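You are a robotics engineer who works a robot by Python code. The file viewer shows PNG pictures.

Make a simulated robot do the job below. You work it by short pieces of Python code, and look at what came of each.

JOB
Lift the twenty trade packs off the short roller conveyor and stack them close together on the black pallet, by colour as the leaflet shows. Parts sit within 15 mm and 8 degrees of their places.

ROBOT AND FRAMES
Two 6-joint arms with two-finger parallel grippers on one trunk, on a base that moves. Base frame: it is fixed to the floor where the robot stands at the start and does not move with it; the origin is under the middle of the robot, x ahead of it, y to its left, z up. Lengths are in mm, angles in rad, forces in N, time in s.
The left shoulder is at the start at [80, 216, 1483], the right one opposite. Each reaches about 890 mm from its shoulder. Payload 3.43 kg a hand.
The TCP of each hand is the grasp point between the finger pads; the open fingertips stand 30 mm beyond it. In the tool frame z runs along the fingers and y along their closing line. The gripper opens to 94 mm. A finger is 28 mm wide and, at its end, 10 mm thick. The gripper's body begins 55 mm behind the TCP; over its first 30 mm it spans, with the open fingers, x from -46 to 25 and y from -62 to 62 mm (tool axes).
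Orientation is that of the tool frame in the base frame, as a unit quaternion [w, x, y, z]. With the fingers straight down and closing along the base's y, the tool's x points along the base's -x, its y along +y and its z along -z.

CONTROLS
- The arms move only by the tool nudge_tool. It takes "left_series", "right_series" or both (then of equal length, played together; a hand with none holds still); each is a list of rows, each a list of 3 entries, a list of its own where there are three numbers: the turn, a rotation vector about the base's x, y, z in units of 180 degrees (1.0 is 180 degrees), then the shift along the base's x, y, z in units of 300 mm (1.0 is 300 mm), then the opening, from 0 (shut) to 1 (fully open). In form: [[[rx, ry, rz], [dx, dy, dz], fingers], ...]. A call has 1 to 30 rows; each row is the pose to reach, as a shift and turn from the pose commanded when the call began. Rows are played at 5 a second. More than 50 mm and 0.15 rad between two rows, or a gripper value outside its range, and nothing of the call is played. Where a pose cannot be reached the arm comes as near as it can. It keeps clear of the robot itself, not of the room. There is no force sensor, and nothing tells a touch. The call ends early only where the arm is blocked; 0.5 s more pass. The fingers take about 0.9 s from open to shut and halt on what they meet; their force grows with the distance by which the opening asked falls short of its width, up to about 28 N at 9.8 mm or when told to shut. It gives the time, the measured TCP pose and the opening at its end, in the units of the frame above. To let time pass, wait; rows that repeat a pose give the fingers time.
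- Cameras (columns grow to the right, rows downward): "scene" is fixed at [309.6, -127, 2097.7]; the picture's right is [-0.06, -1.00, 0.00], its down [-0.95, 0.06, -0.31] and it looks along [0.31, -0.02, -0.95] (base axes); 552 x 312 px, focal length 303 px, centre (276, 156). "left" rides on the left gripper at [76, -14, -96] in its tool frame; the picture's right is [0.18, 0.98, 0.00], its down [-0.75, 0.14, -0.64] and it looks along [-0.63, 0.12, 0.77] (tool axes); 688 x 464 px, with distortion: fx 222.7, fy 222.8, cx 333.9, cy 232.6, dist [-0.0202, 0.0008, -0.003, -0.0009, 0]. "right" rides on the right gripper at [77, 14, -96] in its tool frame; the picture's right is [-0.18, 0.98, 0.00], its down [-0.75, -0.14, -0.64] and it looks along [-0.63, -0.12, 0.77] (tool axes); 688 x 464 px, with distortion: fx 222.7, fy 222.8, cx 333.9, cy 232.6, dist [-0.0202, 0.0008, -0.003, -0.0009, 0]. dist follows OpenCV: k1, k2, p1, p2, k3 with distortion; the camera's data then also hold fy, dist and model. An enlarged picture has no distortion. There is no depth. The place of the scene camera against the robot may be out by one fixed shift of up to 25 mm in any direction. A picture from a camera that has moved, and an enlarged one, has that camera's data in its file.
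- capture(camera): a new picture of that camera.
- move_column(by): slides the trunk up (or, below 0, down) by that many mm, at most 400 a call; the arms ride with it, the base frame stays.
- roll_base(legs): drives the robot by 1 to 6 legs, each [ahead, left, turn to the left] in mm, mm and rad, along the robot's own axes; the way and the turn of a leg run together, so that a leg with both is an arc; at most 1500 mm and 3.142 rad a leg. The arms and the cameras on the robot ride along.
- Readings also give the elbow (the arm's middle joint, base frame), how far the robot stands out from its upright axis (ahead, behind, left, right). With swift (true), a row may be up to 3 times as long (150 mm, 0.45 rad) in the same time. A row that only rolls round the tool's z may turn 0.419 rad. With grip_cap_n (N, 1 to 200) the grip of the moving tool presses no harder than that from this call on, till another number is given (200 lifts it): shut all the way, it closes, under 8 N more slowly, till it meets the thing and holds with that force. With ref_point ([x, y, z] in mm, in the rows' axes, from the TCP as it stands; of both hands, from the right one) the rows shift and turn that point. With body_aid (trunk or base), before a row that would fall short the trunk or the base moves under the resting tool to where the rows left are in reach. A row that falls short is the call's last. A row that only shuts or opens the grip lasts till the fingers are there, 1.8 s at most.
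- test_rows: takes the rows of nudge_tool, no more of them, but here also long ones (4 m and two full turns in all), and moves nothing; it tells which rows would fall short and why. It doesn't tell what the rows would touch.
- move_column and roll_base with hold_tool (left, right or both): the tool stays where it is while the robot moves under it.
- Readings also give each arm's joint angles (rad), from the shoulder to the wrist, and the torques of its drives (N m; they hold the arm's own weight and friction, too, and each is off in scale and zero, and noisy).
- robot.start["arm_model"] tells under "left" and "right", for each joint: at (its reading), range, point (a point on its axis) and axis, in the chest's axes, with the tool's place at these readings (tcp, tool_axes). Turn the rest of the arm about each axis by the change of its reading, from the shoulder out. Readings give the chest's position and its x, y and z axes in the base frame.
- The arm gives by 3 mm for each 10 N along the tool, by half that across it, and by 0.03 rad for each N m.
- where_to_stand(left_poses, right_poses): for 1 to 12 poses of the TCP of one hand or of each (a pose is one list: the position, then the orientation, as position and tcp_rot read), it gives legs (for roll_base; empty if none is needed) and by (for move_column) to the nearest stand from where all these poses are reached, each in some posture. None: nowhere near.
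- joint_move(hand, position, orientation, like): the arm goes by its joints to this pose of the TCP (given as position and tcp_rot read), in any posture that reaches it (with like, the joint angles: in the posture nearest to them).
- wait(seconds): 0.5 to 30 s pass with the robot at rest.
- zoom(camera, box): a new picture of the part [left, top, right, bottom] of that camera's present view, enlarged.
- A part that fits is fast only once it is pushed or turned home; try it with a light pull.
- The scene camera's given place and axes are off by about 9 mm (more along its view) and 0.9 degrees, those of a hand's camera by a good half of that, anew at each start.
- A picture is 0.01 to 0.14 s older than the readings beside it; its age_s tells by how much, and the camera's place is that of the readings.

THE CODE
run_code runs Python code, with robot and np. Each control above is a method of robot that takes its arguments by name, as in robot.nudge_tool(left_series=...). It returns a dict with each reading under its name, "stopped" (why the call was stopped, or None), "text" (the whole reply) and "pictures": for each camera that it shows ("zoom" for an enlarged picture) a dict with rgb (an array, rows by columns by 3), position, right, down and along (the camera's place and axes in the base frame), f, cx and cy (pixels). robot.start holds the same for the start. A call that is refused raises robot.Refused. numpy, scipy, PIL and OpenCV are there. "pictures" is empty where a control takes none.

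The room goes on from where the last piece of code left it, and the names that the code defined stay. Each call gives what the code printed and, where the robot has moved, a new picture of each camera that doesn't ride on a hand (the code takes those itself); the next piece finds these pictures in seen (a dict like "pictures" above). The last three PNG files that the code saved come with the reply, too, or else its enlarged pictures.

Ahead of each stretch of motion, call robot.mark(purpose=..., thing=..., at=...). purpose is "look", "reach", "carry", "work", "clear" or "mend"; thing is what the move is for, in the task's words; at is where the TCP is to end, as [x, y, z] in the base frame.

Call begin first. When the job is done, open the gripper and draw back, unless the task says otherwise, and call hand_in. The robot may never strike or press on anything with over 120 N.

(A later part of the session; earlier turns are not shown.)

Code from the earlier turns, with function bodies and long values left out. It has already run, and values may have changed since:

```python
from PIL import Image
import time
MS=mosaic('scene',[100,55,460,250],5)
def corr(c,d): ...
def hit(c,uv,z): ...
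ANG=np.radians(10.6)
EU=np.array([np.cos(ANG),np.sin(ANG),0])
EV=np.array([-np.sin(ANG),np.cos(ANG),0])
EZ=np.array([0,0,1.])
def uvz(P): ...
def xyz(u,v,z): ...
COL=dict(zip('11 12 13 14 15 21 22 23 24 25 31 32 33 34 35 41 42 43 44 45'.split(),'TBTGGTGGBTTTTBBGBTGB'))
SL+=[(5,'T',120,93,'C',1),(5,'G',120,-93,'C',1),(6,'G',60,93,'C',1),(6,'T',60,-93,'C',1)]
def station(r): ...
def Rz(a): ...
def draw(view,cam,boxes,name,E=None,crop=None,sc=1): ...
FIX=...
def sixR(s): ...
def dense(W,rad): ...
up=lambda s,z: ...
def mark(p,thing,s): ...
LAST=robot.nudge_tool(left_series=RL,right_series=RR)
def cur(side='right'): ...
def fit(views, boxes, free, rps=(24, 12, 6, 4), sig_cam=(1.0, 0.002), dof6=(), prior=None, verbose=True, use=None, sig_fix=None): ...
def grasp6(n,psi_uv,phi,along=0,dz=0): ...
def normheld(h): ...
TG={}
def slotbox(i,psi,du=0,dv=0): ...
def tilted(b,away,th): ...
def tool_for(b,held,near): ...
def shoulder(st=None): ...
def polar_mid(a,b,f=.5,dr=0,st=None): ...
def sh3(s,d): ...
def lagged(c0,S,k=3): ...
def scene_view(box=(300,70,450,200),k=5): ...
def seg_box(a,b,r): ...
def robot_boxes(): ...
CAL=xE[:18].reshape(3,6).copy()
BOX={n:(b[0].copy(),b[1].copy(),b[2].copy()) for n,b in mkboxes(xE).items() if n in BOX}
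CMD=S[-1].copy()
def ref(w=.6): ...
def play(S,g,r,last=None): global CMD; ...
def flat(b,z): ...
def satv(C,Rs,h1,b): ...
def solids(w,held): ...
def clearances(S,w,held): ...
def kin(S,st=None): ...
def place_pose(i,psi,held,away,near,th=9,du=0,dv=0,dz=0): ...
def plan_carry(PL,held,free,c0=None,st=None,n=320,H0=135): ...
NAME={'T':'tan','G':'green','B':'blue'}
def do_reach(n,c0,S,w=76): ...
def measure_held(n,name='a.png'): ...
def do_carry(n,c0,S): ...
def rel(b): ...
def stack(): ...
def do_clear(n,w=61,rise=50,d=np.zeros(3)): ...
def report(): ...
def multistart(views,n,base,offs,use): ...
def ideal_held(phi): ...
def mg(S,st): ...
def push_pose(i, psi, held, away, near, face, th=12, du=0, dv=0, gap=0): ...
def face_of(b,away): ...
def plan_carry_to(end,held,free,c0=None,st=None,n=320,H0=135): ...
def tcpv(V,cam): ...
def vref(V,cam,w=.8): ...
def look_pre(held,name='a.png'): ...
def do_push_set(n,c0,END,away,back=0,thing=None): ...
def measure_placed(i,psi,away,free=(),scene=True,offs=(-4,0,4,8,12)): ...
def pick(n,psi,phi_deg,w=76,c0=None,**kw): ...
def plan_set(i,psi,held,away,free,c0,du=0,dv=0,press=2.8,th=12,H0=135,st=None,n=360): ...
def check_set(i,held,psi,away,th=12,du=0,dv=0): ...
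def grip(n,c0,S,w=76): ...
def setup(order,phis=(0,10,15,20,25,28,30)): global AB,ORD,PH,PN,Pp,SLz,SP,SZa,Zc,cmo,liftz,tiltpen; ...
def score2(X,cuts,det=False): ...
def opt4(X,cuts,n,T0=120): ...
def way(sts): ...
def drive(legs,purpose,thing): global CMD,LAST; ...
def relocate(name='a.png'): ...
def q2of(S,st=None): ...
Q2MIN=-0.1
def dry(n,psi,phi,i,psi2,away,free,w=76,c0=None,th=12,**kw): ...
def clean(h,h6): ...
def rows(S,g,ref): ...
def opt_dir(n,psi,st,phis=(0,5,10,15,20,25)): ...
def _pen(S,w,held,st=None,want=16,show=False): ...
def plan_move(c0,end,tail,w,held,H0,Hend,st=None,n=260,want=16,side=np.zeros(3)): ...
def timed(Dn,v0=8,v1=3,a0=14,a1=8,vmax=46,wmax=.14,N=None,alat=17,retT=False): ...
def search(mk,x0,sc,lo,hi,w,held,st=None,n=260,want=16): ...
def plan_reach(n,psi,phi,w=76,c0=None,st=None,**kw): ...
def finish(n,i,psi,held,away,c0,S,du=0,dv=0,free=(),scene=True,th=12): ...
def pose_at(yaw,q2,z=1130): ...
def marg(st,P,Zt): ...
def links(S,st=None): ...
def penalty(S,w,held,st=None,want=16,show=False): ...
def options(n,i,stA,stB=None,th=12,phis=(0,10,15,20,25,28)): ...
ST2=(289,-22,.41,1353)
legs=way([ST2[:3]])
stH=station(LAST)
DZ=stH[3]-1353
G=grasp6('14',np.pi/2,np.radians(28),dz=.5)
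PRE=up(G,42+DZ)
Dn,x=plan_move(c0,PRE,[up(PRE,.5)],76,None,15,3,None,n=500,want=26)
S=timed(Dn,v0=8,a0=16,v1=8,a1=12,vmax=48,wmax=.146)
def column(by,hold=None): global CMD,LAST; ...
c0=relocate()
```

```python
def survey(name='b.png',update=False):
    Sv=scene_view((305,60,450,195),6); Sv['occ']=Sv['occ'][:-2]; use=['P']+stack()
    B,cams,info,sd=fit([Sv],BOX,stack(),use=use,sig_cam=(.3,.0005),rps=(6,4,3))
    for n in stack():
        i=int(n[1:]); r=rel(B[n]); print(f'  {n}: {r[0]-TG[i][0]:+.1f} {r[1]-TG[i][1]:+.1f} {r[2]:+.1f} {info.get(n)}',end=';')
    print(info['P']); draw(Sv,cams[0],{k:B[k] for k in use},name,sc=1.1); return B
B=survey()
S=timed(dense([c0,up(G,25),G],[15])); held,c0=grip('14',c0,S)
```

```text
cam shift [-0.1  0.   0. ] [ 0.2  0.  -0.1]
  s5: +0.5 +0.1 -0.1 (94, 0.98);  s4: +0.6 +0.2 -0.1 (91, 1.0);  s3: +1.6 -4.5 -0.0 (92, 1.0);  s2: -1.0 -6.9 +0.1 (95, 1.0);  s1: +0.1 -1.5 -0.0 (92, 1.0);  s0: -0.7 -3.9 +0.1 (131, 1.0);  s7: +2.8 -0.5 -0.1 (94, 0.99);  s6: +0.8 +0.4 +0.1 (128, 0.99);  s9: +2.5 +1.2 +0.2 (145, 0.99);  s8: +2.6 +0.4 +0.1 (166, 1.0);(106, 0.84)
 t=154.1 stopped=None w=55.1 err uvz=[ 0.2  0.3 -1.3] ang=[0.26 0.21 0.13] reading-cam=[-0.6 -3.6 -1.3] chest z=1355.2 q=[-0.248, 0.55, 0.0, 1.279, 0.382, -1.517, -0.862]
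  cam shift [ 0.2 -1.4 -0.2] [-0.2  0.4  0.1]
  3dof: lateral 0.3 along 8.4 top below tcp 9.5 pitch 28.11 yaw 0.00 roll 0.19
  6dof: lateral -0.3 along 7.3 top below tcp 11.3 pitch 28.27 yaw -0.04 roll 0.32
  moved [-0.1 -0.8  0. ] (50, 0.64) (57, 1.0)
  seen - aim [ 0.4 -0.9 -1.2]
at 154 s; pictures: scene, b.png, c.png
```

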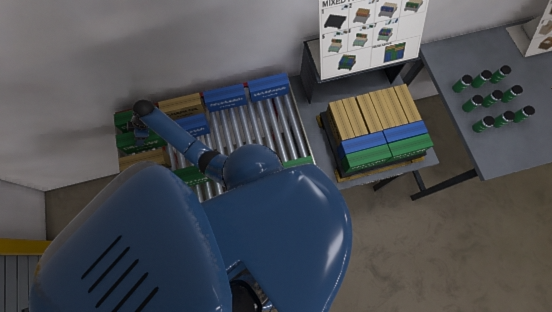

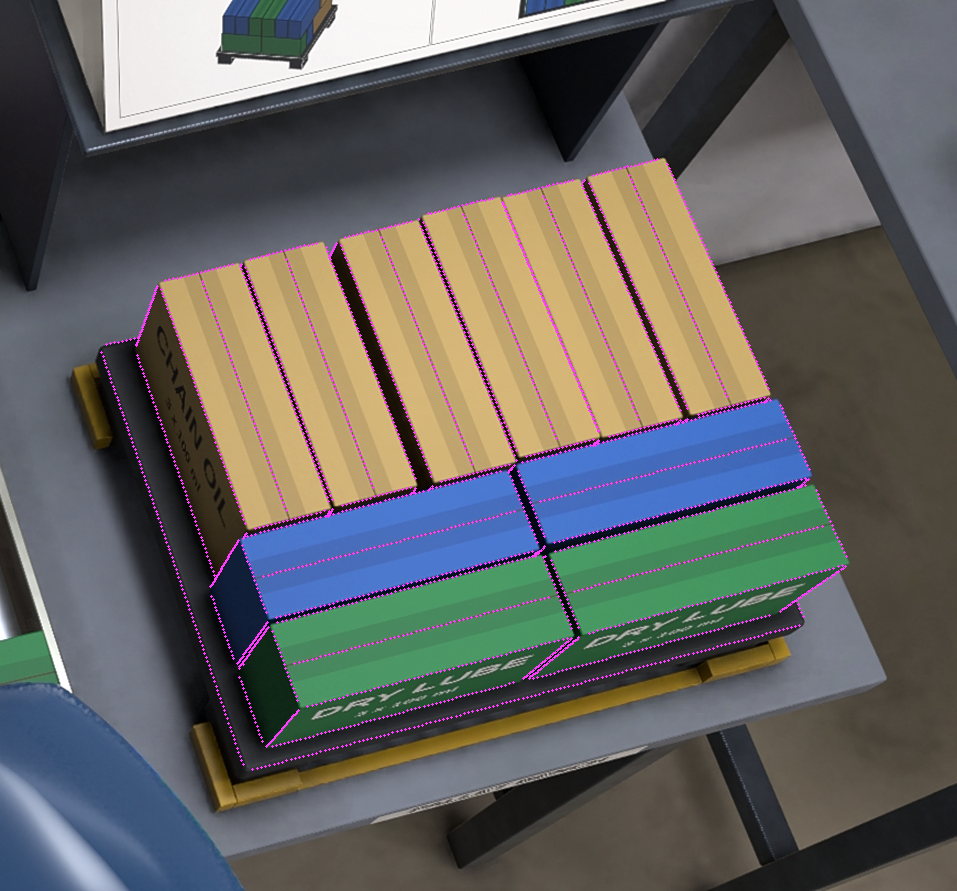

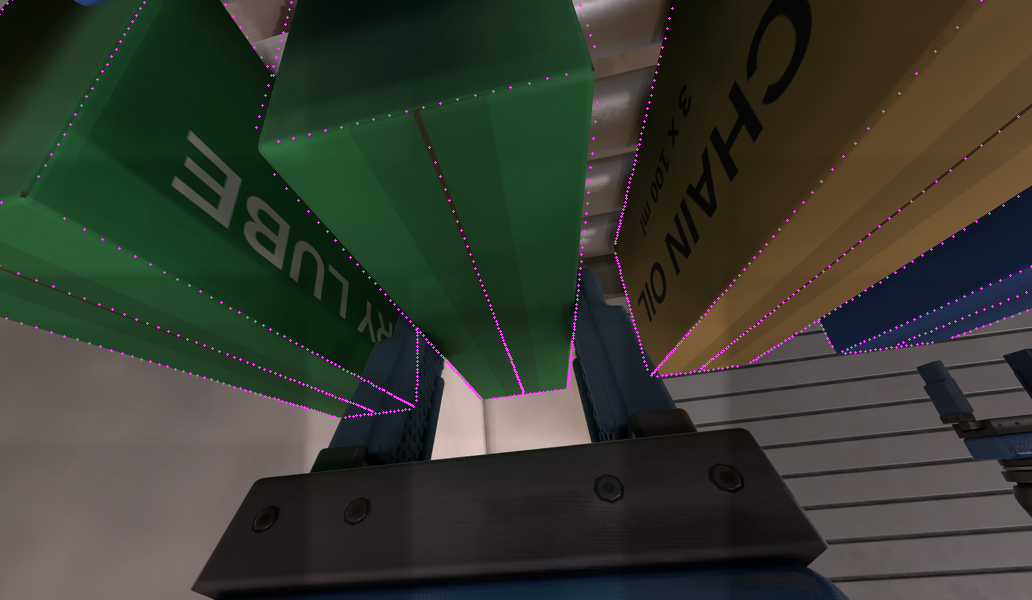

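```python
for n in stack(): BOX[n]=B[n]
def plan_pre(i,psi,held,away,free,c0,du=0,dv=0,th=12,H0=125,n=1200):
    PL=place_pose(i,psi,held,away,psi+ANG,th,du,dv); PRE=sh3(PL,EZ*20+free*9)
    Dn,x=plan_move(c0,PRE,[sh3(PRE,EZ*3+free*2)],55,held,H0,20,None,n,side=free,want=18)
    S=timed(Dn,v0=3,a0=12,v1=6,a1=11,vmax=48.5,wmax=.147); print(' carry',len(S),x.round(2)); penalty(lagged(c0,S),55,held,None,show=True)
    print(robot.test_rows(right_series=rows(S,0,c0)[-30:])['text']); return S
t=time.time(); S=plan_pre(11,-np.pi/2,held,None,-EU*.7+EV*.7,c0,du=-1); print(time.time()-t); print(np.c_[[uvz(s[:3]) for s in S],np.degrees(S[:,3:]),kin(S)[0],kin(S)[2]*100].round(0)[::2])
```

```text
carry 30 [132.49  14.33 -50.02 -78.4  -25.29   0.27  70.41 193.05 101.29  27.8    0.1   -0.02  -0.25 -31.28  -1.11  -0.03   0.07   0.05]
  q2>=-0.10 links 27  pen=0.0 d<=649 wrist<=1.94 yaw -1.44..0.26 near: [(-0.5, 'pack', 'conv', 0)]
right hand would fall short: row 14, 15, 16, 17, 18, 19 (row 14: joint 3 at its end (1 is at the shoulder); short by 24.0 mm and 0.07 rad; another posture of the arm reaches the last pose; with body_aid the robot looks for a place from which the rows are in reach)
23.710084676742554
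[[ 874.  237.  940.  100.    0.   28.  587.  154.]
 [ 862.  236.  993.  101.   -1.   30.  557.  167.]
 [ 847.  229. 1047.  101.   -2.   31.  521.  180.]
 [ 832.  167. 1061.   91.   -2.   32.  455.  188.]
 [ 818.   73. 1058.   74.   -2.   33.  378.  193.]
 [ 803.  -22. 1056.   58.   -2.   33.  316.  194.]
 [ 790. -117. 1053.   41.   -2.   34.  275.  194.]
 [ 778. -212. 1052.   25.   -2.   34.  259.  193.]
 [ 767. -308. 1052.    8.   -2.   34.  268.  193.]
 [ 759. -403. 1053.   -9.   -1.   34.  299.  192.]
 [ 754. -499. 1056.  -25.   -1.   33.  349.  189.]
 [ 753. -595. 1061.  -42.   -1.   32.  417.  185.]
 [ 754. -691. 1067.  -58.   -0.   30.  499.  177.]
 [ 758. -781. 1072.  -73.   -0.   29.  587.  163.]
 [ 770. -828. 1066.  -79.    0.   28.  640.  148.]]
at 154 s; pictures: scene
```

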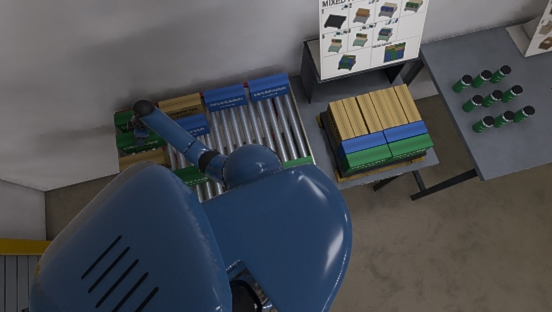

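```python
def penalty(S,w,held,st=None,want=16,show=False):
    q=q2of(S,st); lim=min(Q2MIN,q[0]-.02,q[-1]-.02); lk=links(S[::2],st); C=np.concatenate([c for c,r in lk]); rr=np.concatenate([np.full(len(c),r) for c,r in lk])
    m=min((np.linalg.norm(np.maximum(abs((C-b[0])@b[1])-b[2],0),axis=1)-rr).min() for b in {**BOX,**FIX}.values()); q4=kin(S,st)[3].max()
    if show: print(f'  q2>={q.min():.2f} q4<={q4:.2f} links {m:.0f}',end='')
    return _pen(S,w,held,st,want,show)+(max(0,lim-q.min())*100)**2*.5+max(0,35-m)**2*.5+(max(0,q4-2.45)*100)**2
t=time.time(); S=plan_pre(11,-np.pi/2,held,None,-EU*.7+EV*.7,c0,du=-1,n=1600); print(time.time()-t); print(np.c_[[uvz(s[:3]) for s in S],np.degrees(S[:,3:]),kin(S)[0],kin(S)[2]*100].round(0)[::2])
```

```text
carry 33 [141.22  29.97 -37.26 -50.16 -60.     0.26  78.47 146.18  83.1  100.76   0.24   0.23   0.29   1.91   1.39   0.21   0.04  -0.07]
  q2>=-0.07 q4<=2.45 links 35  pen=0.0 d<=649 wrist<=1.96 yaw -1.47..0.25 near: [(-0.5, 'pack', 'conv', 0)]
every row is in reach
34.50188207626343
[[ 874.  237.  940.  100.    0.   28.  587.  154.]
 [ 875.  237.  993.   98.    4.   29.  577.  168.]
 [ 875.  234. 1050.   96.   10.   30.  567.  182.]
 [ 863.  181. 1066.   89.   13.   31.  516.  192.]
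 [ 843.   90. 1059.   77.   14.   34.  439.  196.]
 [ 823.   -2. 1051.   65.   15.   36.  375.  196.]
 [ 803.  -95. 1045.   52.   16.   37.  330.  196.]
 [ 785. -188. 1041.   38.   16.   38.  307.  196.]
 [ 767. -281. 1040.   23.   16.   39.  305.  196.]
 [ 751. -374. 1042.    6.   14.   38.  318.  193.]
 [ 739. -459. 1048.  -10.   12.   37.  339.  189.]
 [ 729. -535. 1057.  -27.   10.   36.  366.  186.]
 [ 722. -605. 1068.  -43.    7.   33.  405.  185.]
 [ 716. -677. 1078.  -59.    4.   31.  462.  183.]
 [ 721. -758. 1083.  -75.    1.   29.  547.  174.]
 [ 755. -812. 1071.  -79.    0.   28.  618.  156.]
 [ 777. -834. 1059.  -79.    0.   28.  649.  143.]]
at 154 s; pictures: scene
```

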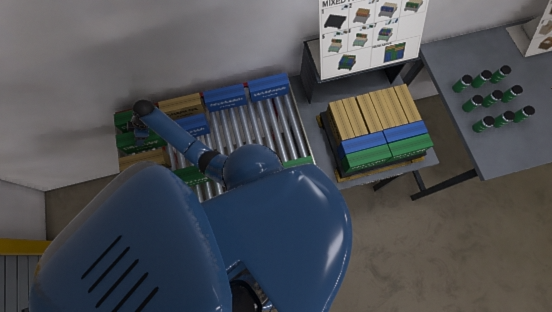

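```python
def plan_move(c0,end,tail,w,held,H0,Hend,st=None,n=260,want=16,side=np.zeros(3),init=(0,0)):
    def mk(x):
        a=up(c0,x[0]); a[:3]+=xyz(x[13],x[14],0); a[4]+=x[15]; a[5]+=x[16]; a[3]+=x[17]
        b=sh3(up(tail[0],x[1]),side*x[9]); m=a+(b-a)/3; m[:3]+=xyz(x[2],x[3],x[4]); m[5]+=x[10]; m[4]+=x[11]; m[3]+=x[12]
        m2=a+(b-a)*2/3; m2[:3]+=xyz(x[18],x[19],x[20]); m2[5]+=x[21]; m2[4]+=x[22]; m2[3]+=x[23]
        if held is None: return dense([c0,a,m,m2,b]+tail+[end],[(x[5]*x[0],x[6]),400,400,(x[7],x[8])]+[12]*len(tail))
        return dense([c0,up(c0,16),a,m,m2,b]+tail+[end],[(8,20),(x[5]*x[0],x[6]),400,400,(x[7],x[8])]+[12]*len(tail))
    k=0. if held is None else 1.
    x=search(mk,[H0,Hend,init[0],0,10,.3,80,100,40,0,0,0,0,0,0,0,0,0,init[1],0,10,0,0,0],[12,15,30,25,12,.12,25,25,15,20,.04,.04,.08,15*k+1e-3,6*k+1e-3,.03*k+1e-5,.02*k+1e-5,.02*k+1e-5,30,25,12,.04,.04,.08],
      [2+40*k,3,-250,-250,-60,.05,15,15,5,0,-.25,-.25,-.6,-150,-150,-.25,-.2,-.4,-250,-250,-60,-.25,-.25,-.6],[190,170,250,250,90,1,250,250,170,200,.25,.25,.6,150,150,.25,.2,.4,250,250,90,.25,.25,.6],w,held,st,n,want)
    return mk(x),x
FAST=dict(vmax=48.5,wmax=.147)
def split(Dn,nmax,tail_min,**kw):
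    # longest first part that fits one call, leaving at least tail_min mm
    s=np.r_[0,np.cumsum(np.linalg.norm(np.diff(Dn[:,:3],axis=0),axis=1))]; k=int(np.searchsorted(s,s[-1]-tail_min))
    while len(timed(Dn[:k+1],**kw))>nmax: k-=3
    return timed(Dn[:k+1],**kw),Dn[k:]
def plan_long(i,psi,held,away,free,c0,du=0,dv=0,th=12,press=3.0,H0=125,n=2000,init=(90,60)):
    PL=place_pose(i,psi,held,away,psi+ANG,th,du,dv); tail=[sh3(PL,EZ*28+free*11),sh3(PL,EZ*8+free*1.)]
    Dn,x=plan_move(c0,PL,tail,55,held,H0,15,None,n,side=free,want=18,init=init); Dn=np.r_[Dn,[up(PL,-z) for z in np.linspace(.5,press,4)]]
    S=timed(Dn,v0=3,a0=12,v1=2,a1=5.5,**FAST); rest=None
    if len(S)>30: S,rest=split(Dn,30,30,v0=3,a0=12,v1=8,a1=14,**FAST)
    A=S if rest is None else np.r_[S,timed(rest,v0=5,a0=10,v1=2,a1=5.5)]
    print(' carry',len(S),len(A),x.round(2)); penalty(lagged(c0,A)[:-7],55,held,None,show=True); print(robot.test_rows(right_series=rows(S,0,c0))['text']); return S,rest
t=time.time(); S,rest=plan_long(11,-np.pi/2,held,None,-EU*.7+EV*.7,c0,du=-1); print(time.time()-t); print(np.c_[[uvz(s[:3]) for s in S],np.degrees(S[:,3:]),kin(S)[0],kin(S)[2]*100].round(0)[1::2])
```

```text
carry 30 36 [ 138.29   13.11   54.64  -65.34  -18.17    0.25   54.49   69.46   13.85   22.31    0.08    0.03   -0.12  -14.71   -6.21   -0.02    0.06    0.04 -102.73
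  -64.4   -10.96    0.19    0.07    0.03]
  q2>=0.04 q4<=2.45 links 35  pen=0.0 d<=661 wrist<=1.95 yaw -1.49..0.25 near: [(-0.5, 'pack', 'conv', 0), (1.7, 'pack', 's2', 100), (1.7, 'pack', 's3', 100), (1.7, 'pack', 's4', 100), (1.7, 'pack', 's5', 100)]
every row is in reach
52.53485059738159
[[ 873.  236.  962.  100.   -0.   28.  577.  159.]
 [ 864.  233. 1030.  101.   -1.   30.  544.  175.]
 [ 861.  203. 1066.   97.   -1.   31.  508.  185.]
 [ 865.  118. 1065.   84.   -1.   32.  449.  191.]
 [ 865.   21. 1063.   68.   -0.   33.  394.  194.]
 [ 860.  -76. 1060.   53.    0.   34.  353.  195.]
 [ 847. -172. 1059.   38.    1.   35.  325.  194.]
 [ 824. -266. 1059.   23.    1.   36.  309.  193.]
 [ 787. -355. 1060.    9.    2.   37.  304.  192.]
 [ 746. -443. 1063.   -4.    3.   38.  315.  191.]
 [ 721. -536. 1067.  -20.    3.   38.  354.  187.]
 [ 717. -623. 1070.  -37.    2.   36.  412.  180.]
 [ 731. -701. 1074.  -54.    1.   33.  485.  174.]
 [ 749. -772. 1078.  -70.    1.   30.  567.  165.]
 [ 760. -809. 1077.  -77.    0.   28.  614.  157.]]
at 154 s; pictures: scene
```

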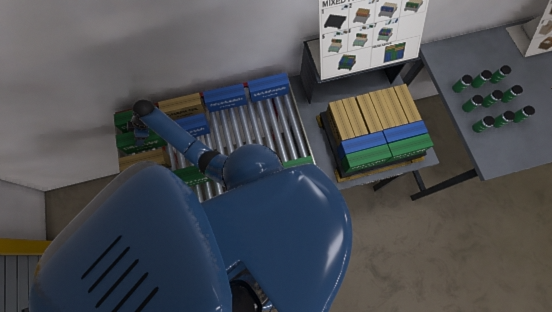

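```python
def second(n,rest,held):
    r=look_pre(held); S2=timed(rest,v0=5,a0=10,v1=2,a1=5.5); return r,S2
do_carry('14',c0,S)
r,S2=second('14',rest,held)
```

```text
t=160.7 stopped=None w=54.8 err uvz=[-3.5 -1.3 -0. ] ang=[ 0.37  0.08 -0.06] reading-cam=[ 2.2  0.7 -1.5] chest z=1355.1 q=[1.452, 0.88, 0.0, 1.141, -0.22, -1.571, 0.433]
  cam shift [ 1.1 -1.3 -0.7] [-0.3 -0.9  0.2]
  in hand: along 9.6 top 11.3 pitch 27.80 yaw 0.12 roll 0.02 {'h': (68, 0.96), 's3': (15, 1.0), 's2': (3, 1.0), 's7': (75, 0.87), 's6': (5, 1.0), 's9': (77, 0.88)}
  seen - aim [-2.  -2.4 -0.6] [ 0.21  0.05 -0.04]
at 161 s; pictures: scene, a.png
```

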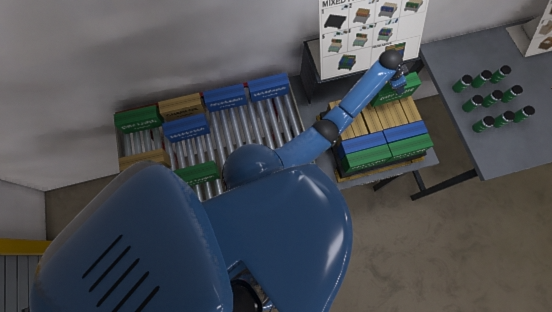

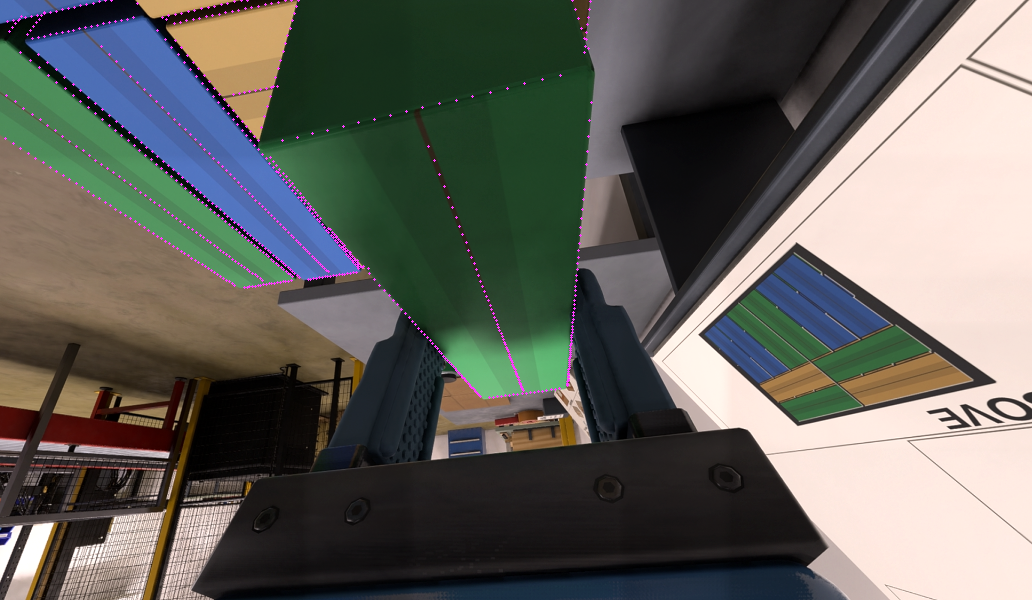

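```python
p=robot.capture(camera='right')['pictures']['right']; Image.fromarray(p['rgb'][::-1,::-1]).resize((1032,696),Image.LANCZOS).save('d.png')
c0v=finish('14',11,-np.pi/2,held,None,r,S2,du=-1)
```

```text
t=162.2 stopped=None w=54.8 err uvz=[-0.8  2.9  4.3] ang=[0.06 0.08 0.2 ] reading-cam=[ 2.1  1.  -0.5] chest z=1355.1 q=[1.435, 1.018, 0.0, 0.745, -0.251, -1.339, 0.552]
  cam shift [ 0.8 -2.7 -0.5] [-0.2 -1.7 -0.7]
  in hand: along 9.7 top 11.4 pitch 27.86 roll 0.08
  off aim [ 0.3 -0.   0.9] [-0.21 -0.15  0.13] pressed by 3.8 {'h': (64, 0.95), 's5': (26, 1.0), 's4': (26, 0.77), 's3': (26, 1.0), 's7': (73, 0.74), 's9': (58, 0.81)}
  clearances when open {('pack', 's5'): 0.9, ('pack', 's4'): 0.7, ('pack', 's3'): 0.5, ('pack', 's2'): 0.5} torques [0.68, 23.21, 0.04, 7.16, -0.35, 0.2, 0.11]
 t=164.3 stopped=None w=60.8 err uvz=[-1.8  2.7  1.3] ang=[0.09 0.29 0.2 ] reading-cam=[ 2.2 -0.7 -1.4] chest z=1354.8 q=[1.436, 1.047, 0.0, 0.838, -0.246, -1.456, 0.518]
  cam shift [ 1.1 -3.2 -0.9] [ 0.8 -0.9  1.9]
  cam shift [ 0.  -0.1 -0.2] [ 0.2  0.1 -0.3]
   {'P': (71, 0.99), 's11': (132, 0.91)}
  s5: du +0.5 dv +0.1 yaw -0.1;  s4: du +0.6 dv +0.2 yaw -0.1;  s3: du +1.6 dv -4.5 yaw -0.0;  s2: du -1.0 dv -6.9 yaw +0.1;  s1: du +0.1 dv -1.5 yaw -0.0;  s0: du -0.7 dv -3.9 yaw +0.1;  s7: du +2.8 dv -0.5 yaw -0.1;  s6: du +0.8 dv +0.4 yaw +0.1;  s9: du +2.5 dv +1.2 yaw +0.2;  s8: du +2.6 dv +0.4 yaw +0.1;  s11: du -0.0 dv -0.8 yaw +0.2;
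at 164 s; pictures: scene, c.png, a.png, b.png
```

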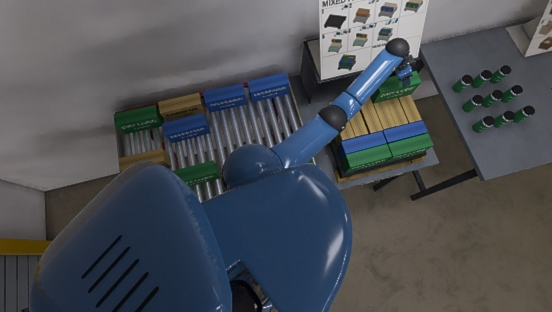

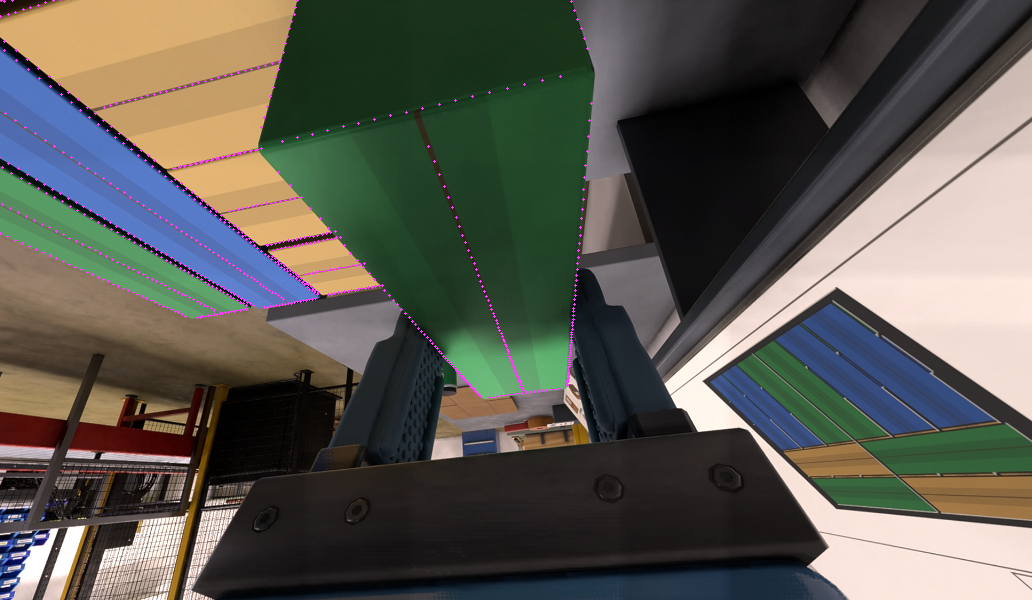

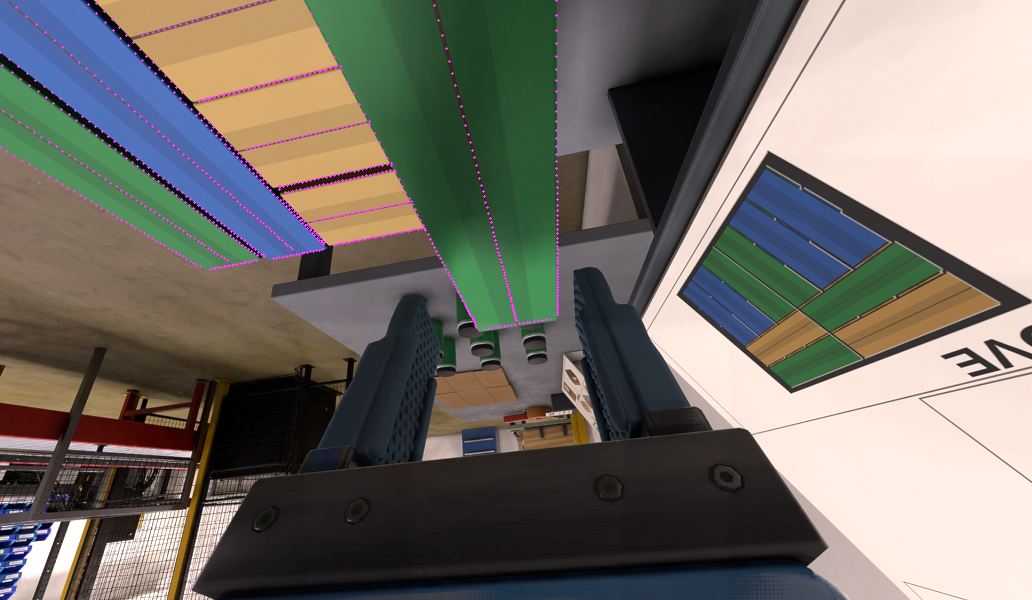

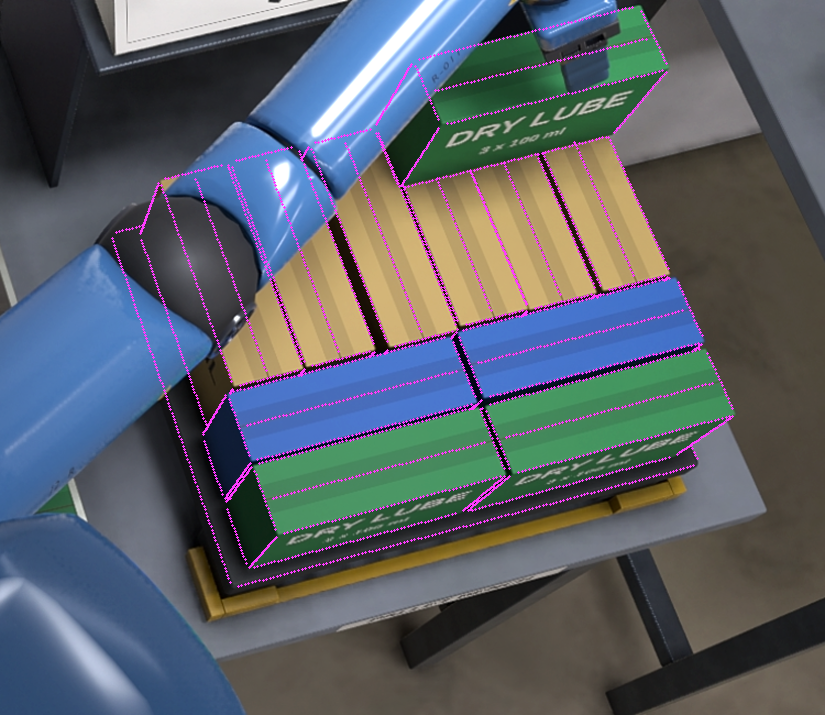

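```python
_sb=slotbox
def slotbox(i,psi,du=0,dv=0):
    c,R,h=_sb(i,psi,du,dv); return c+EZ*1.1*SL[i][5],R,h
BOX['s11']=(BOX['s11'][0]+EZ*1.1,)+BOX['s11'][1:]
def plan_reach_long(n,psi,phi_deg,c0,w=76,init=(70,70),N=1400):
    G=grasp6(n,psi,np.radians(phi_deg),dz=.7); Dn,x=plan_move(c0,G,[up(G,36)],w,None,10,20,None,n=N,want=24,init=init)
    S=timed(Dn,v0=8,a0=16,v1=3,a1=8,**FAST); rest=None
    if len(S)>29: S,rest=split(Dn,30,38,v0=8,a0=16,v1=8,a1=14,**FAST)
    A=S if rest is None else np.r_[S,timed(rest,v0=8,a0=14,v1=3,a1=8)]
    print(' reach',n,len(S),len(A)); penalty(lagged(c0,A),w,None,None,show=True); print(robot.test_rows(right_series=rows(S,w,c0))['text']); return S,rest
def pick_long(n,c0,S,rest,w=76):
    if rest is not None:
        r=robot.test_rows(right_series=rows(S,w,c0))['text']; assert r.startswith('every row is in reach'),r
        mark('reach',f'{NAME[COL[n]]} trade pack on the conveyor',rest[-1]); play(S,w,c0); c0=relocate(); S=timed(rest,v0=8,a0=14,v1=3,a1=8)
    return grip(n,c0,S,w)
S,rest=plan_reach_long('13',np.pi/2,28,c0v); print(np.c_[[uvz(s[:3]) for s in S],np.degrees(S[:,3:]),kin(S)[0],kin(S)[2]*100].round(0)[1::2])
```

```text
reach 13 29 29
  q2>=-0.10 q4<=2.45 links 35  pen=0.0 d<=654 wrist<=1.95 yaw -1.49..0.39 near: [(9.6, 'finA', '13', 99), (9.6, 'finB', '13', 99), (9.7, 'tipA', '13', 97), (9.8, 'tipB', '13', 99)]
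every row is in reach
[[ 765. -801. 1087.  -72.    1.   29.  601.  159.]
 [ 733. -717. 1078.  -56.    2.   32.  503.  174.]
 [ 715. -628. 1068.  -40.    2.   33.  422.  184.]
 [ 711. -539. 1055.  -23.    3.   34.  361.  191.]
 [ 724. -448. 1040.   -7.    3.   33.  321.  195.]
 [ 751. -359. 1024.    8.    3.   32.  306.  195.]
 [ 776. -270. 1010.   24.    3.   30.  306.  192.]
 [ 792. -178.  998.   39.    2.   29.  318.  189.]
 [ 798.  -84.  989.   53.    2.   29.  340.  186.]
 [ 794.   10.  983.   67.    1.   28.  372.  183.]
 [ 783.  103.  978.   81.    1.   28.  414.  180.]
 [ 774.  188.  974.   93.    0.   28.  467.  174.]
 [ 768.  235.  970.  100.    0.   28.  501.  170.]
 [ 768.  236.  939.  100.    0.   28.  515.  162.]]
at 164 s; pictures: scene
```

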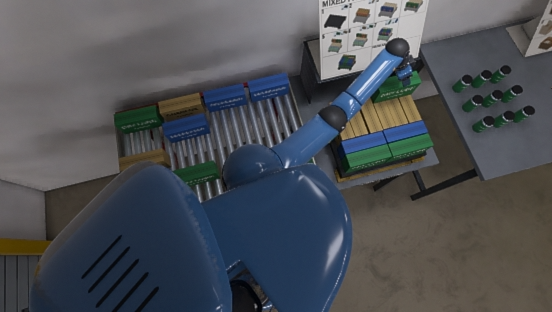

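```python
held,c0=pick_long('13',c0v,S,rest)
S,rest=plan_long(10,-np.pi/2,held,None,-EU*.5+EV*.9,c0,du=-.5,dv=.5,press=2.5); print(np.c_[[uvz(s[:3]) for s in S],np.degrees(S[:,3:]),kin(S)[0],kin(S)[2]*100].round(0)[1::3])
```

```text
t=172.0 stopped=None w=54.9 err uvz=[2.  2.8 0.7] ang=[ 0.23  0.12 -0.21] reading-cam=[ 0.7  0.1 -0.7] chest z=1354.7 q=[-0.391, 0.335, 0.0, 1.628, 0.33, -1.599, -0.689]
  cam shift [ 0.5  0.6 -0.9] [ 0.  -0.2 -0.8]
  3dof: lateral 0.2 along 5.0 top below tcp 10.9 pitch 27.80 yaw -0.23 roll 0.17
  6dof: lateral 0.5 along 5.7 top below tcp 11.9 pitch 27.49 yaw -0.11 roll -0.34
  moved [2.  0.3 0. ] (60, 0.72) (76, 0.96)
  seen - aim [ 1.9  2.7 -0.2]
 carry 28 32 [ 123.74    8.81   63.52 -136.88  -23.02    0.54  120.96   27.5   114.09    7.82    0.06    0.02   -0.21   22.79  -64.45    0.02    0.1     0.03 -109.52
 -187.68    6.57    0.12    0.11   -0.14]
  q2>=0.01 q4<=2.45 links 35  pen=0.0 d<=521 wrist<=1.96 yaw -1.47..0.39 near: [(-0.8, 'pack', 'conv', 0), (2.7, 'pack', 's0', 100), (2.7, 'pack', 's1', 100), (2.7, 'pack', 's2', 100), (6.6, 'pack', 's11', 100), (10.4, 'pack', 's3', 100)]
every row is in reach
[[ 773.  231.  961.  100.    0.   29.  504.  168.]
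 [ 794.  152. 1041.   96.    1.   33.  435.  191.]
 [ 815.   10. 1050.   72.    2.   34.  358.  195.]
 [ 822. -133. 1047.   47.    2.   35.  317.  195.]
 [ 805. -276. 1050.   22.    3.   36.  304.  194.]
 [ 752. -410. 1061.   -2.    5.   36.  307.  196.]
 [ 706. -526. 1073.  -27.    5.   36.  338.  194.]
 [ 720. -595. 1078.  -52.    4.   33.  393.  190.]
 [ 765. -632. 1078.  -75.    1.   29.  472.  193.]]
at 172 s; pictures: scene, c.png
```

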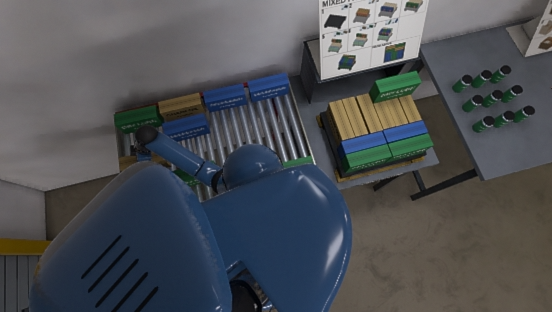

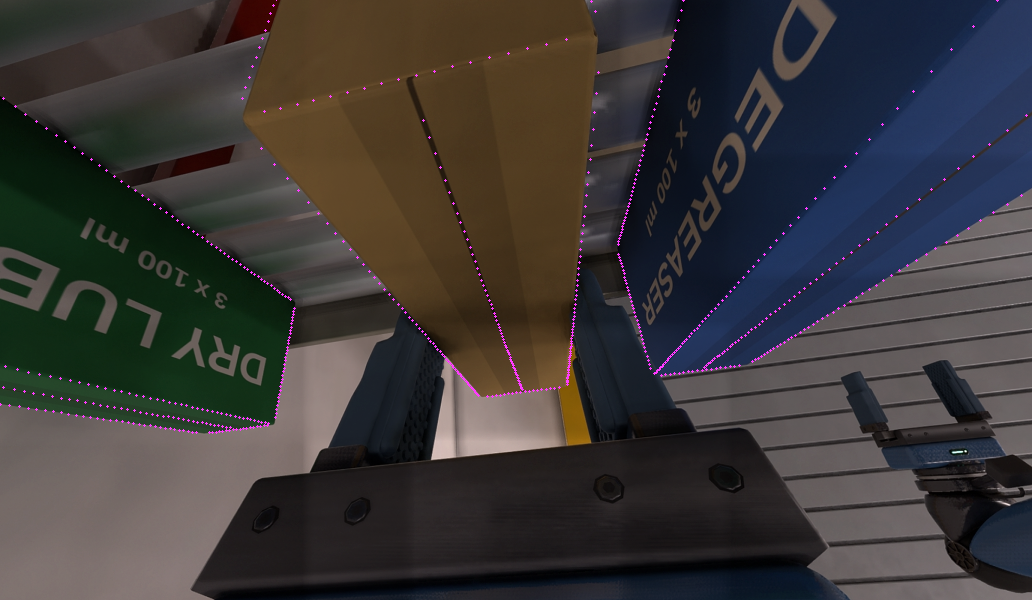

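```python
def carry_long(n,i,psi,held,away,c0,S,rest,**kw):
    if rest is not None:
        do_carry(n,c0,S); c0,S=second(n,rest,held)
    return finish(n,i,psi,held,away,c0,S,**kw)
c0v=carry_long('13',10,-np.pi/2,held,None,c0,S,rest,du=-.5,dv=.5,free=['s11'])
```

```text
t=178.2 stopped=None w=54.9 err uvz=[-3.1 -1.6  0.1] ang=[-0.1   0.07 -0.15] reading-cam=[ 2.   1.9 -1.2] chest z=1354.8 q=[1.244, 0.567, 0.0, 1.709, -0.333, -1.888, 0.572]
  cam shift [ 0.9 -1.  -0.5] [ 0.4 -0.5 -0.5]
  in hand: along 5.9 top 12.2 pitch 27.34 yaw -0.03 roll -0.39 {'h': (75, 0.92), 's3': (12, 1.0), 's2': (18, 1.0), 's1': (17, 1.0), 's0': (18, 1.0), 's7': (45, 1.0), 's6': (77, 0.84), 's9': (75, 1.0), 's8': (65, 0.91)}
  seen - aim [-1.9 -2.4 -0.3] [-0.04  0.05 -0.06]
 t=179.3 stopped=None w=54.9 err uvz=[-1.1  1.1  3.8] ang=[-0.13 -0.07  0.16] reading-cam=[ 2.4  1.3 -2.3] chest z=1354.8 q=[1.241, 0.553, 0.0, 1.646, -0.333, -1.813, 0.599]
  cam shift [ 1.  -1.2 -1.1] [-0.3 -1.  -0.7]
  in hand: along 5.9 top 12.1 pitch 27.35 roll -0.36
  off aim [-0.  -0.2  0.1] [-0.16  0.01 -0.09] pressed by 2.6 {'h': (76, 0.91), 's3': (15, 1.0), 's2': (29, 0.97), 's1': (27, 1.0), 's0': (27, 1.0), 's7': (46, 1.0), 's6': (71, 0.82), 's9': (76, 1.0), 's8': (59, 0.95), 's11': (3, 0.0)}
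  clearances when open {('pack', 's2'): 1.3, ('pack', 's1'): 1.1, ('pack', 's0'): 1.0, ('pack', 's11'): 5.8} torques [0.83, 19.22, 0.02, 7.16, -0.18, 0.49, 0.05]
 t=181.6 stopped=None w=60.8 err uvz=[-1.5  0.7  2.2] ang=[-0.19 -0.11  0.17] reading-cam=[ 2.2  1.3 -2.2] chest z=1354.8 q=[1.241, 0.628, 0.0, 1.691, -0.346, -1.929, 0.557]
  cam shift [ 2.1 -1.4 -0.8] [-0.9 -1.1  0.1]
  cam shift [-0.2 -0.   0.1] [ 0.1  0.2 -0.2]
   {'P': (87, 0.99), 's10': (131, 1.0), 's11': (205, 1.0)}
  s5: du +0.5 dv +0.1 yaw -0.1;  s4: du +0.6 dv +0.2 yaw -0.1;  s3: du +1.6 dv -4.5 yaw -0.0;  s2: du -1.0 dv -6.9 yaw +0.1;  s1: du +0.1 dv -1.5 yaw -0.0;  s0: du -0.7 dv -3.9 yaw +0.1;  s7: du +2.8 dv -0.5 yaw -0.1;  s6: du +0.8 dv +0.4 yaw +0.1;  s9: du +2.5 dv +1.2 yaw +0.2;  s8: du +2.6 dv +0.4 yaw +0.1;  s11: du +0.4 dv -1.1 yaw +0.1;  s10: du +0.3 dv +0.5 yaw -0.3;
at 182 s; pictures: scene, c.png, a.png, b.png
```

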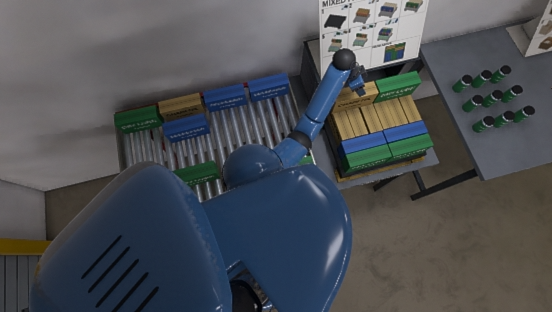

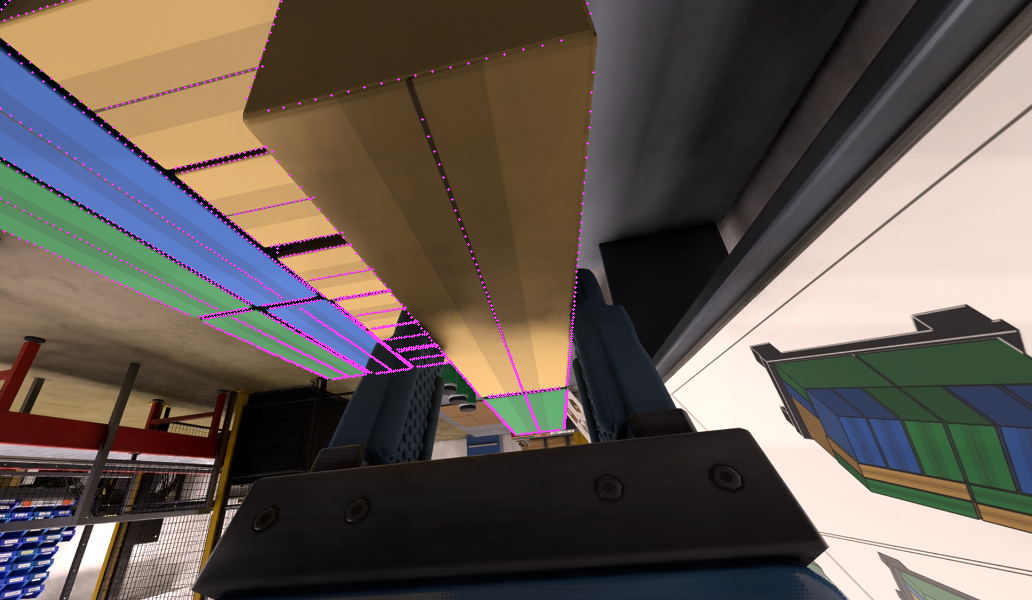

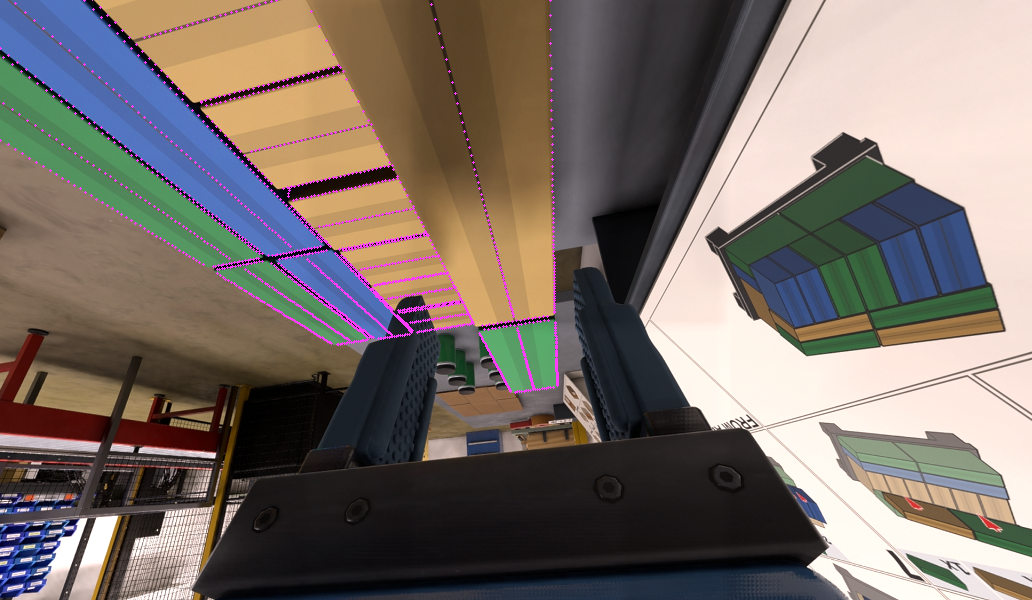

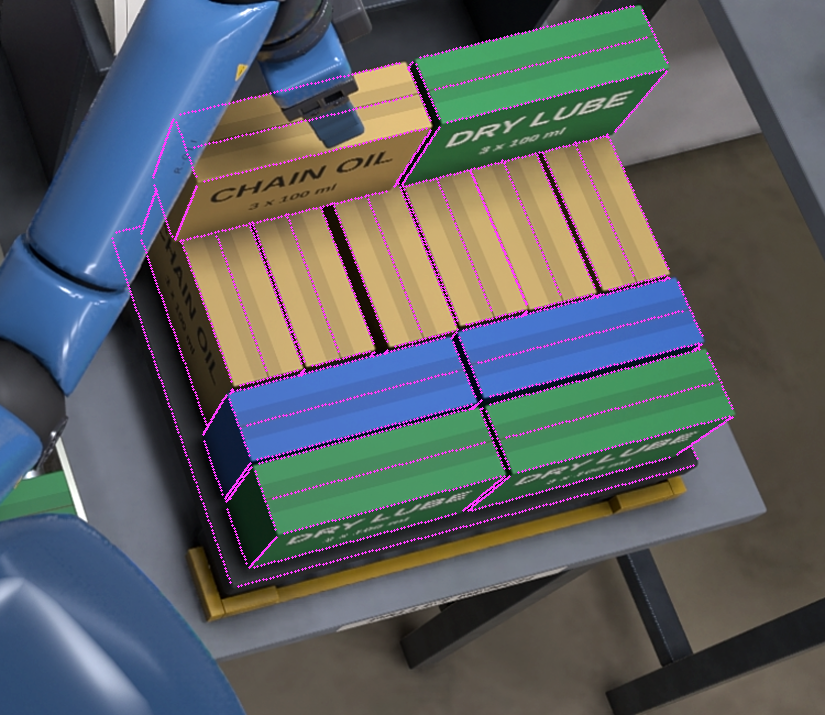

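```python
S,rest=plan_reach_long('25',np.pi/2,27,c0v); print(np.c_[[uvz(s[:3]) for s in S],np.degrees(S[:,3:]),kin(S)[0],kin(S)[2]*100].round(0)[1::3])
```

```text
reach 25 27 27
  q2>=0.31 q4<=2.15 links 35  pen=0.0 d<=603 wrist<=1.96 yaw -1.25..-0.16 near: [(9.6, 'finA', '25', 99), (9.6, 'finB', '25', 99), (9.8, 'tipA', '25', 97), (9.8, 'tipB', '25', 98)]
every row is in reach
[[ 785. -643. 1095.  -72.   -0.   28.  490.  193.]
 [ 788. -599. 1093.  -48.   -0.   30.  440.  193.]
 [ 813. -525. 1085.  -23.   -0.   31.  404.  195.]
 [ 859. -421. 1071.    2.   -0.   31.  391.  196.]
 [ 915. -300. 1053.   26.    0.   30.  414.  194.]
 [ 962. -180. 1031.   51.    0.   29.  465.  188.]
 [ 986.  -67. 1005.   75.    0.   28.  526.  183.]
 [ 984.   23.  976.   96.    0.   27.  577.  178.]
 [ 983.   40.  939.  101.    0.   27.  600.  169.]]
at 182 s; pictures: scene
```

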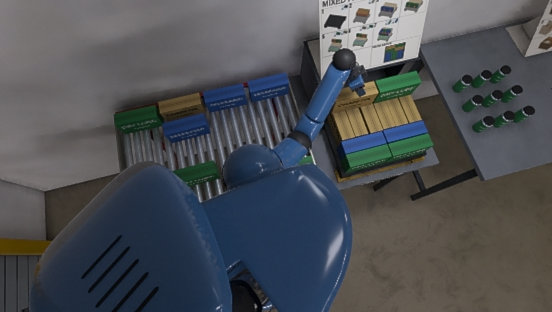

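```python
held,c0=pick_long('25',c0v,S,rest)
S,rest=plan_long(13,-np.pi/2,held,-EU,-EU,c0,du=-2,dv=0,press=2.8,init=(30,-30)); print(np.c_[[uvz(s[:3]) for s in S],np.degrees(S[:,3:]),kin(S)[0],kin(S)[2]*100].round(0)[1::3])
```

```text
t=188.8 stopped=None w=54.6 err uvz=[ 1.   2.  -0.4] ang=[-0.14 -0.    0.04] reading-cam=[-0.4 -0.2 -0.7] chest z=1354.7 q=[0.157, 0.6, 0.0, 1.203, 0.457, -1.662, -1.239]
  cam shift [-0.2  0.7 -0.1] [-0.4  1.3  0.2]
  3dof: lateral 0.4 along 5.5 top below tcp 10.4 pitch 27.01 yaw 0.18 roll -0.04
  6dof: lateral 0.3 along 6.7 top below tcp 11.8 pitch 26.91 yaw 0.18 roll -0.25
  moved [0.5 0.1 0. ] (51, 0.65) (65, 0.95)
  seen - aim [ 0.7  2.1 -0.4]
 carry 30 39 [ 146.23   11.99   52.08 -202.1    11.24    0.18   41.35   22.47    7.11   16.07    0.23    0.08    0.04   25.67  -17.96   -0.05    0.2     0.02 -216.15
   95.93  -16.64    0.17    0.17   -0.18]
  q2>=0.04 q4<=2.45 links 33  pen=0.3 d<=612 wrist<=1.97 yaw -1.82..-0.16 near: [(-0.7, 'pack', 'conv', 0), (3.5, 'pack', 's2', 100), (3.5, 'pack', 's3', 100), (3.5, 'pack', 's4', 100), (3.5, 'pack', 's5', 100), (8.7, 'pack', 's10', 100), (9.1, 'pack', 's11', 100)]
every row is in reach
[[ 987.   40.  962.  101.   -0.   28.  593.  173.]
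 [1006.   26. 1060.  101.   -2.   37.  576.  185.]
 [ 998.  -68. 1080.   91.   -1.   40.  538.  193.]
 [ 973. -210. 1084.   72.    2.   43.  501.  197.]
 [ 924. -347. 1086.   50.    5.   45.  472.  196.]
 [ 841. -441. 1083.   25.    9.   45.  424.  193.]
 [ 722. -462. 1076.   -0.   13.   44.  336.  196.]
 [ 629. -504. 1071.  -26.   15.   40.  305.  196.]
 [ 613. -625. 1074.  -51.   15.   35.  380.  188.]
 [ 644. -741. 1080.  -66.   13.   31.  490.  176.]]
at 189 s; pictures: scene, c.png
```

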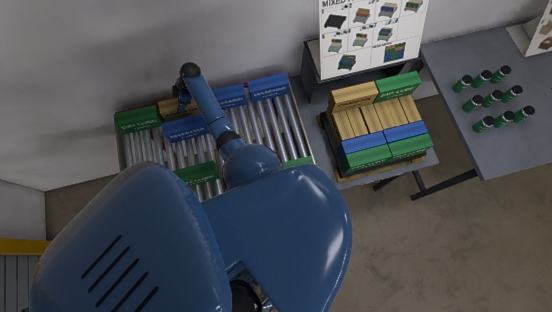

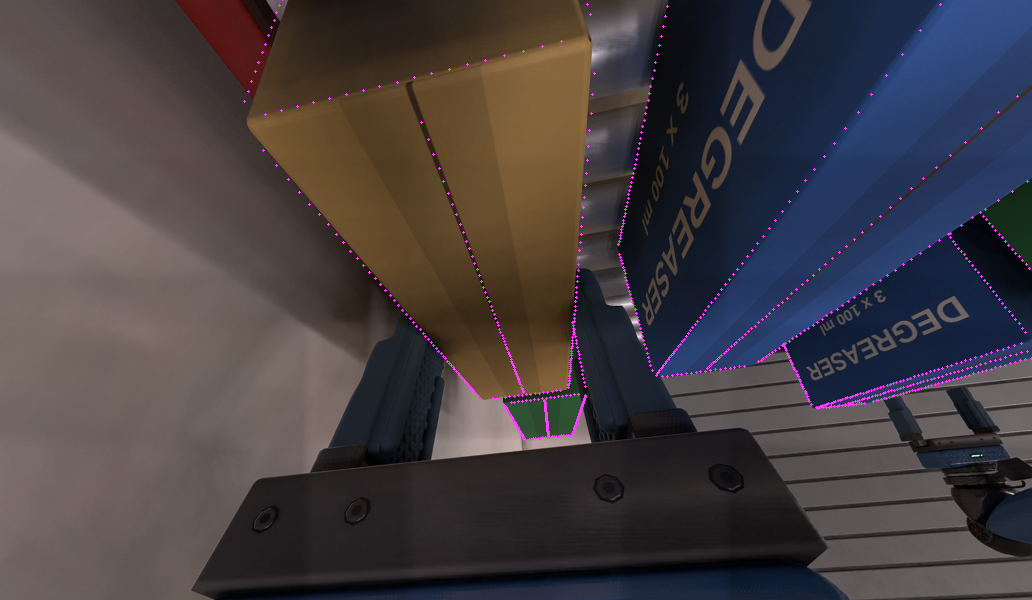

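```python
for uv in [(1565,227),(1690,197),(5,610),(95,590)]: print('wall',uvz(hit(corr(MS,CAL[0]),uv,0)).round())
import inspect
def plan_move(c0,end,tail,w,held,H0,Hend,st=None,n=260,want=16,side=np.zeros(3),init=(0,0)):
    lifted=held is not None and c0[2]>1000
    def mk(x):
        a=up(c0,x[0]); a[:3]+=xyz(x[13],x[14],0); a[4]+=x[15]; a[5]+=x[16]; a[3]+=x[17]
        b=sh3(up(tail[0],x[1]),side*x[9]); m=a+(b-a)/3; m[:3]+=xyz(x[2],x[3],x[4]); m[5]+=x[10]; m[4]+=x[11]; m[3]+=x[12]
        m2=a+(b-a)*2/3; m2[:3]+=xyz(x[18],x[19],x[20]); m2[5]+=x[21]; m2[4]+=x[22]; m2[3]+=x[23]
        if held is None or lifted: return dense([c0,a,m,m2,b]+tail+[end],[(x[5]*x[0],x[6]),400,400,(x[7],x[8])]+[12]*len(tail))
        return dense([c0,up(c0,16),a,m,m2,b]+tail+[end],[(8,20),(x[5]*x[0],x[6]),400,400,(x[7],x[8])]+[12]*len(tail))
    k=0. if held is None or lifted else 1.
    x=search(mk,[H0,Hend,init[0],0,10,.3,80,100,40,0,0,0,0,0,0,0,0,0,init[1],0,10,0,0,0],[12,15,30,25,12,.12,25,25,15,20,.04,.04,.08,15*k+1e-3,6*k+1e-3,.03*k+1e-5,.02*k+1e-5,.02*k+1e-5,30,25,12,.04,.04,.08],
      [2+40*k,3,-250,-250,-60,.05,15,15,5,0,-.25,-.25,-.6,-150,-150,-.25,-.2,-.4,-250,-250,-60,-.25,-.25,-.6],[190,170,250,250,90,1,250,250,170,200,.25,.25,.6,150,150,.25,.2,.4,250,250,90,.25,.25,.6],w,held,st,n,want)
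    return mk(x),x
def plan_long(i,psi,held,away,free,c0,du=0,dv=0,th=12,press=3.0,H0=125,n=2000,init=(90,60),st=None):
    PL=place_pose(i,psi,held,away,psi+ANG,th,du,dv); tail=[sh3(PL,EZ*28+free*11),sh3(PL,EZ*8+free*1.)]
    Dn,x=plan_move(c0,PL,tail,55,held,H0,15,st,n,side=free,want=18,init=init); Dn=np.r_[Dn,[up(PL,-z) for z in np.linspace(.5,press,4)]]
    S=timed(Dn,v0=3,a0=12,v1=2,a1=5.5,**FAST); rest=None
    if len(S)>30: S,rest=split(Dn,30,30,v0=3,a0=12,v1=8,a1=14,**FAST)
    A=S if rest is None else np.r_[S,timed(rest,v0=5,a0=10,v1=2,a1=5.5)]
    print(' carry',len(S),len(A)); penalty(lagged(c0,A)[:-7],55,held,st,show=True)
    if st is None: print(robot.test_rows(right_series=rows(S,0,c0))['text'])
    print(np.c_[[uvz(s[:3]) for s in A],np.degrees(A[:,3:]),kin(A,st)[0],kin(A,st)[2]*100].round(0)[1::3]); return S,rest
st=list(station(LAST)); st[3]+=100
S,rest=plan_long(13,-np.pi/2,held,-EU,-EU,up(c0,100),du=-2,press=2.8,init=(0,-60),H0=30,st=tuple(st))
```

```text
wall [ 1088. -1520.     0.]
wall [ 1087. -1730.     0.]
wall [1095.  877.    0.]
wall [1091.  749.    0.]
 carry 29 29
  q2>=-0.10 q4<=2.33 links 54  pen=3.4 d<=640 wrist<=1.96 yaw -1.71..-0.16 near: [(4.1, 'pack', 's2', 100), (4.1, 'pack', 's3', 100), (4.1, 'pack', 's4', 100), (4.1, 'pack', 's5', 100), (8.9, 'pack', 's10', 100), (9.3, 'pack', 's11', 100)]
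[[ 978.   33. 1053.   98.    0.   27.  586.  173.]
 [ 920.  -58. 1064.   79.    2.   27.  492.  185.]
 [ 847. -173. 1068.   54.    4.   27.  401.  191.]
 [ 773. -291. 1072.   29.    6.   27.  348.  194.]
 [ 698. -411. 1077.    4.    6.   27.  340.  196.]
 [ 640. -536. 1082.  -21.    7.   27.  383.  191.]
 [ 634. -665. 1082.  -46.    8.   27.  469.  173.]
 [ 665. -780. 1079.  -68.   11.   27.  568.  148.]
 [ 687. -841. 1070.  -79.   12.   27.  629.  127.]
 [ 697. -841. 1042.  -79.   12.   27.  642.  118.]]
at 189 s; pictures: none, as the robot has not moved
```

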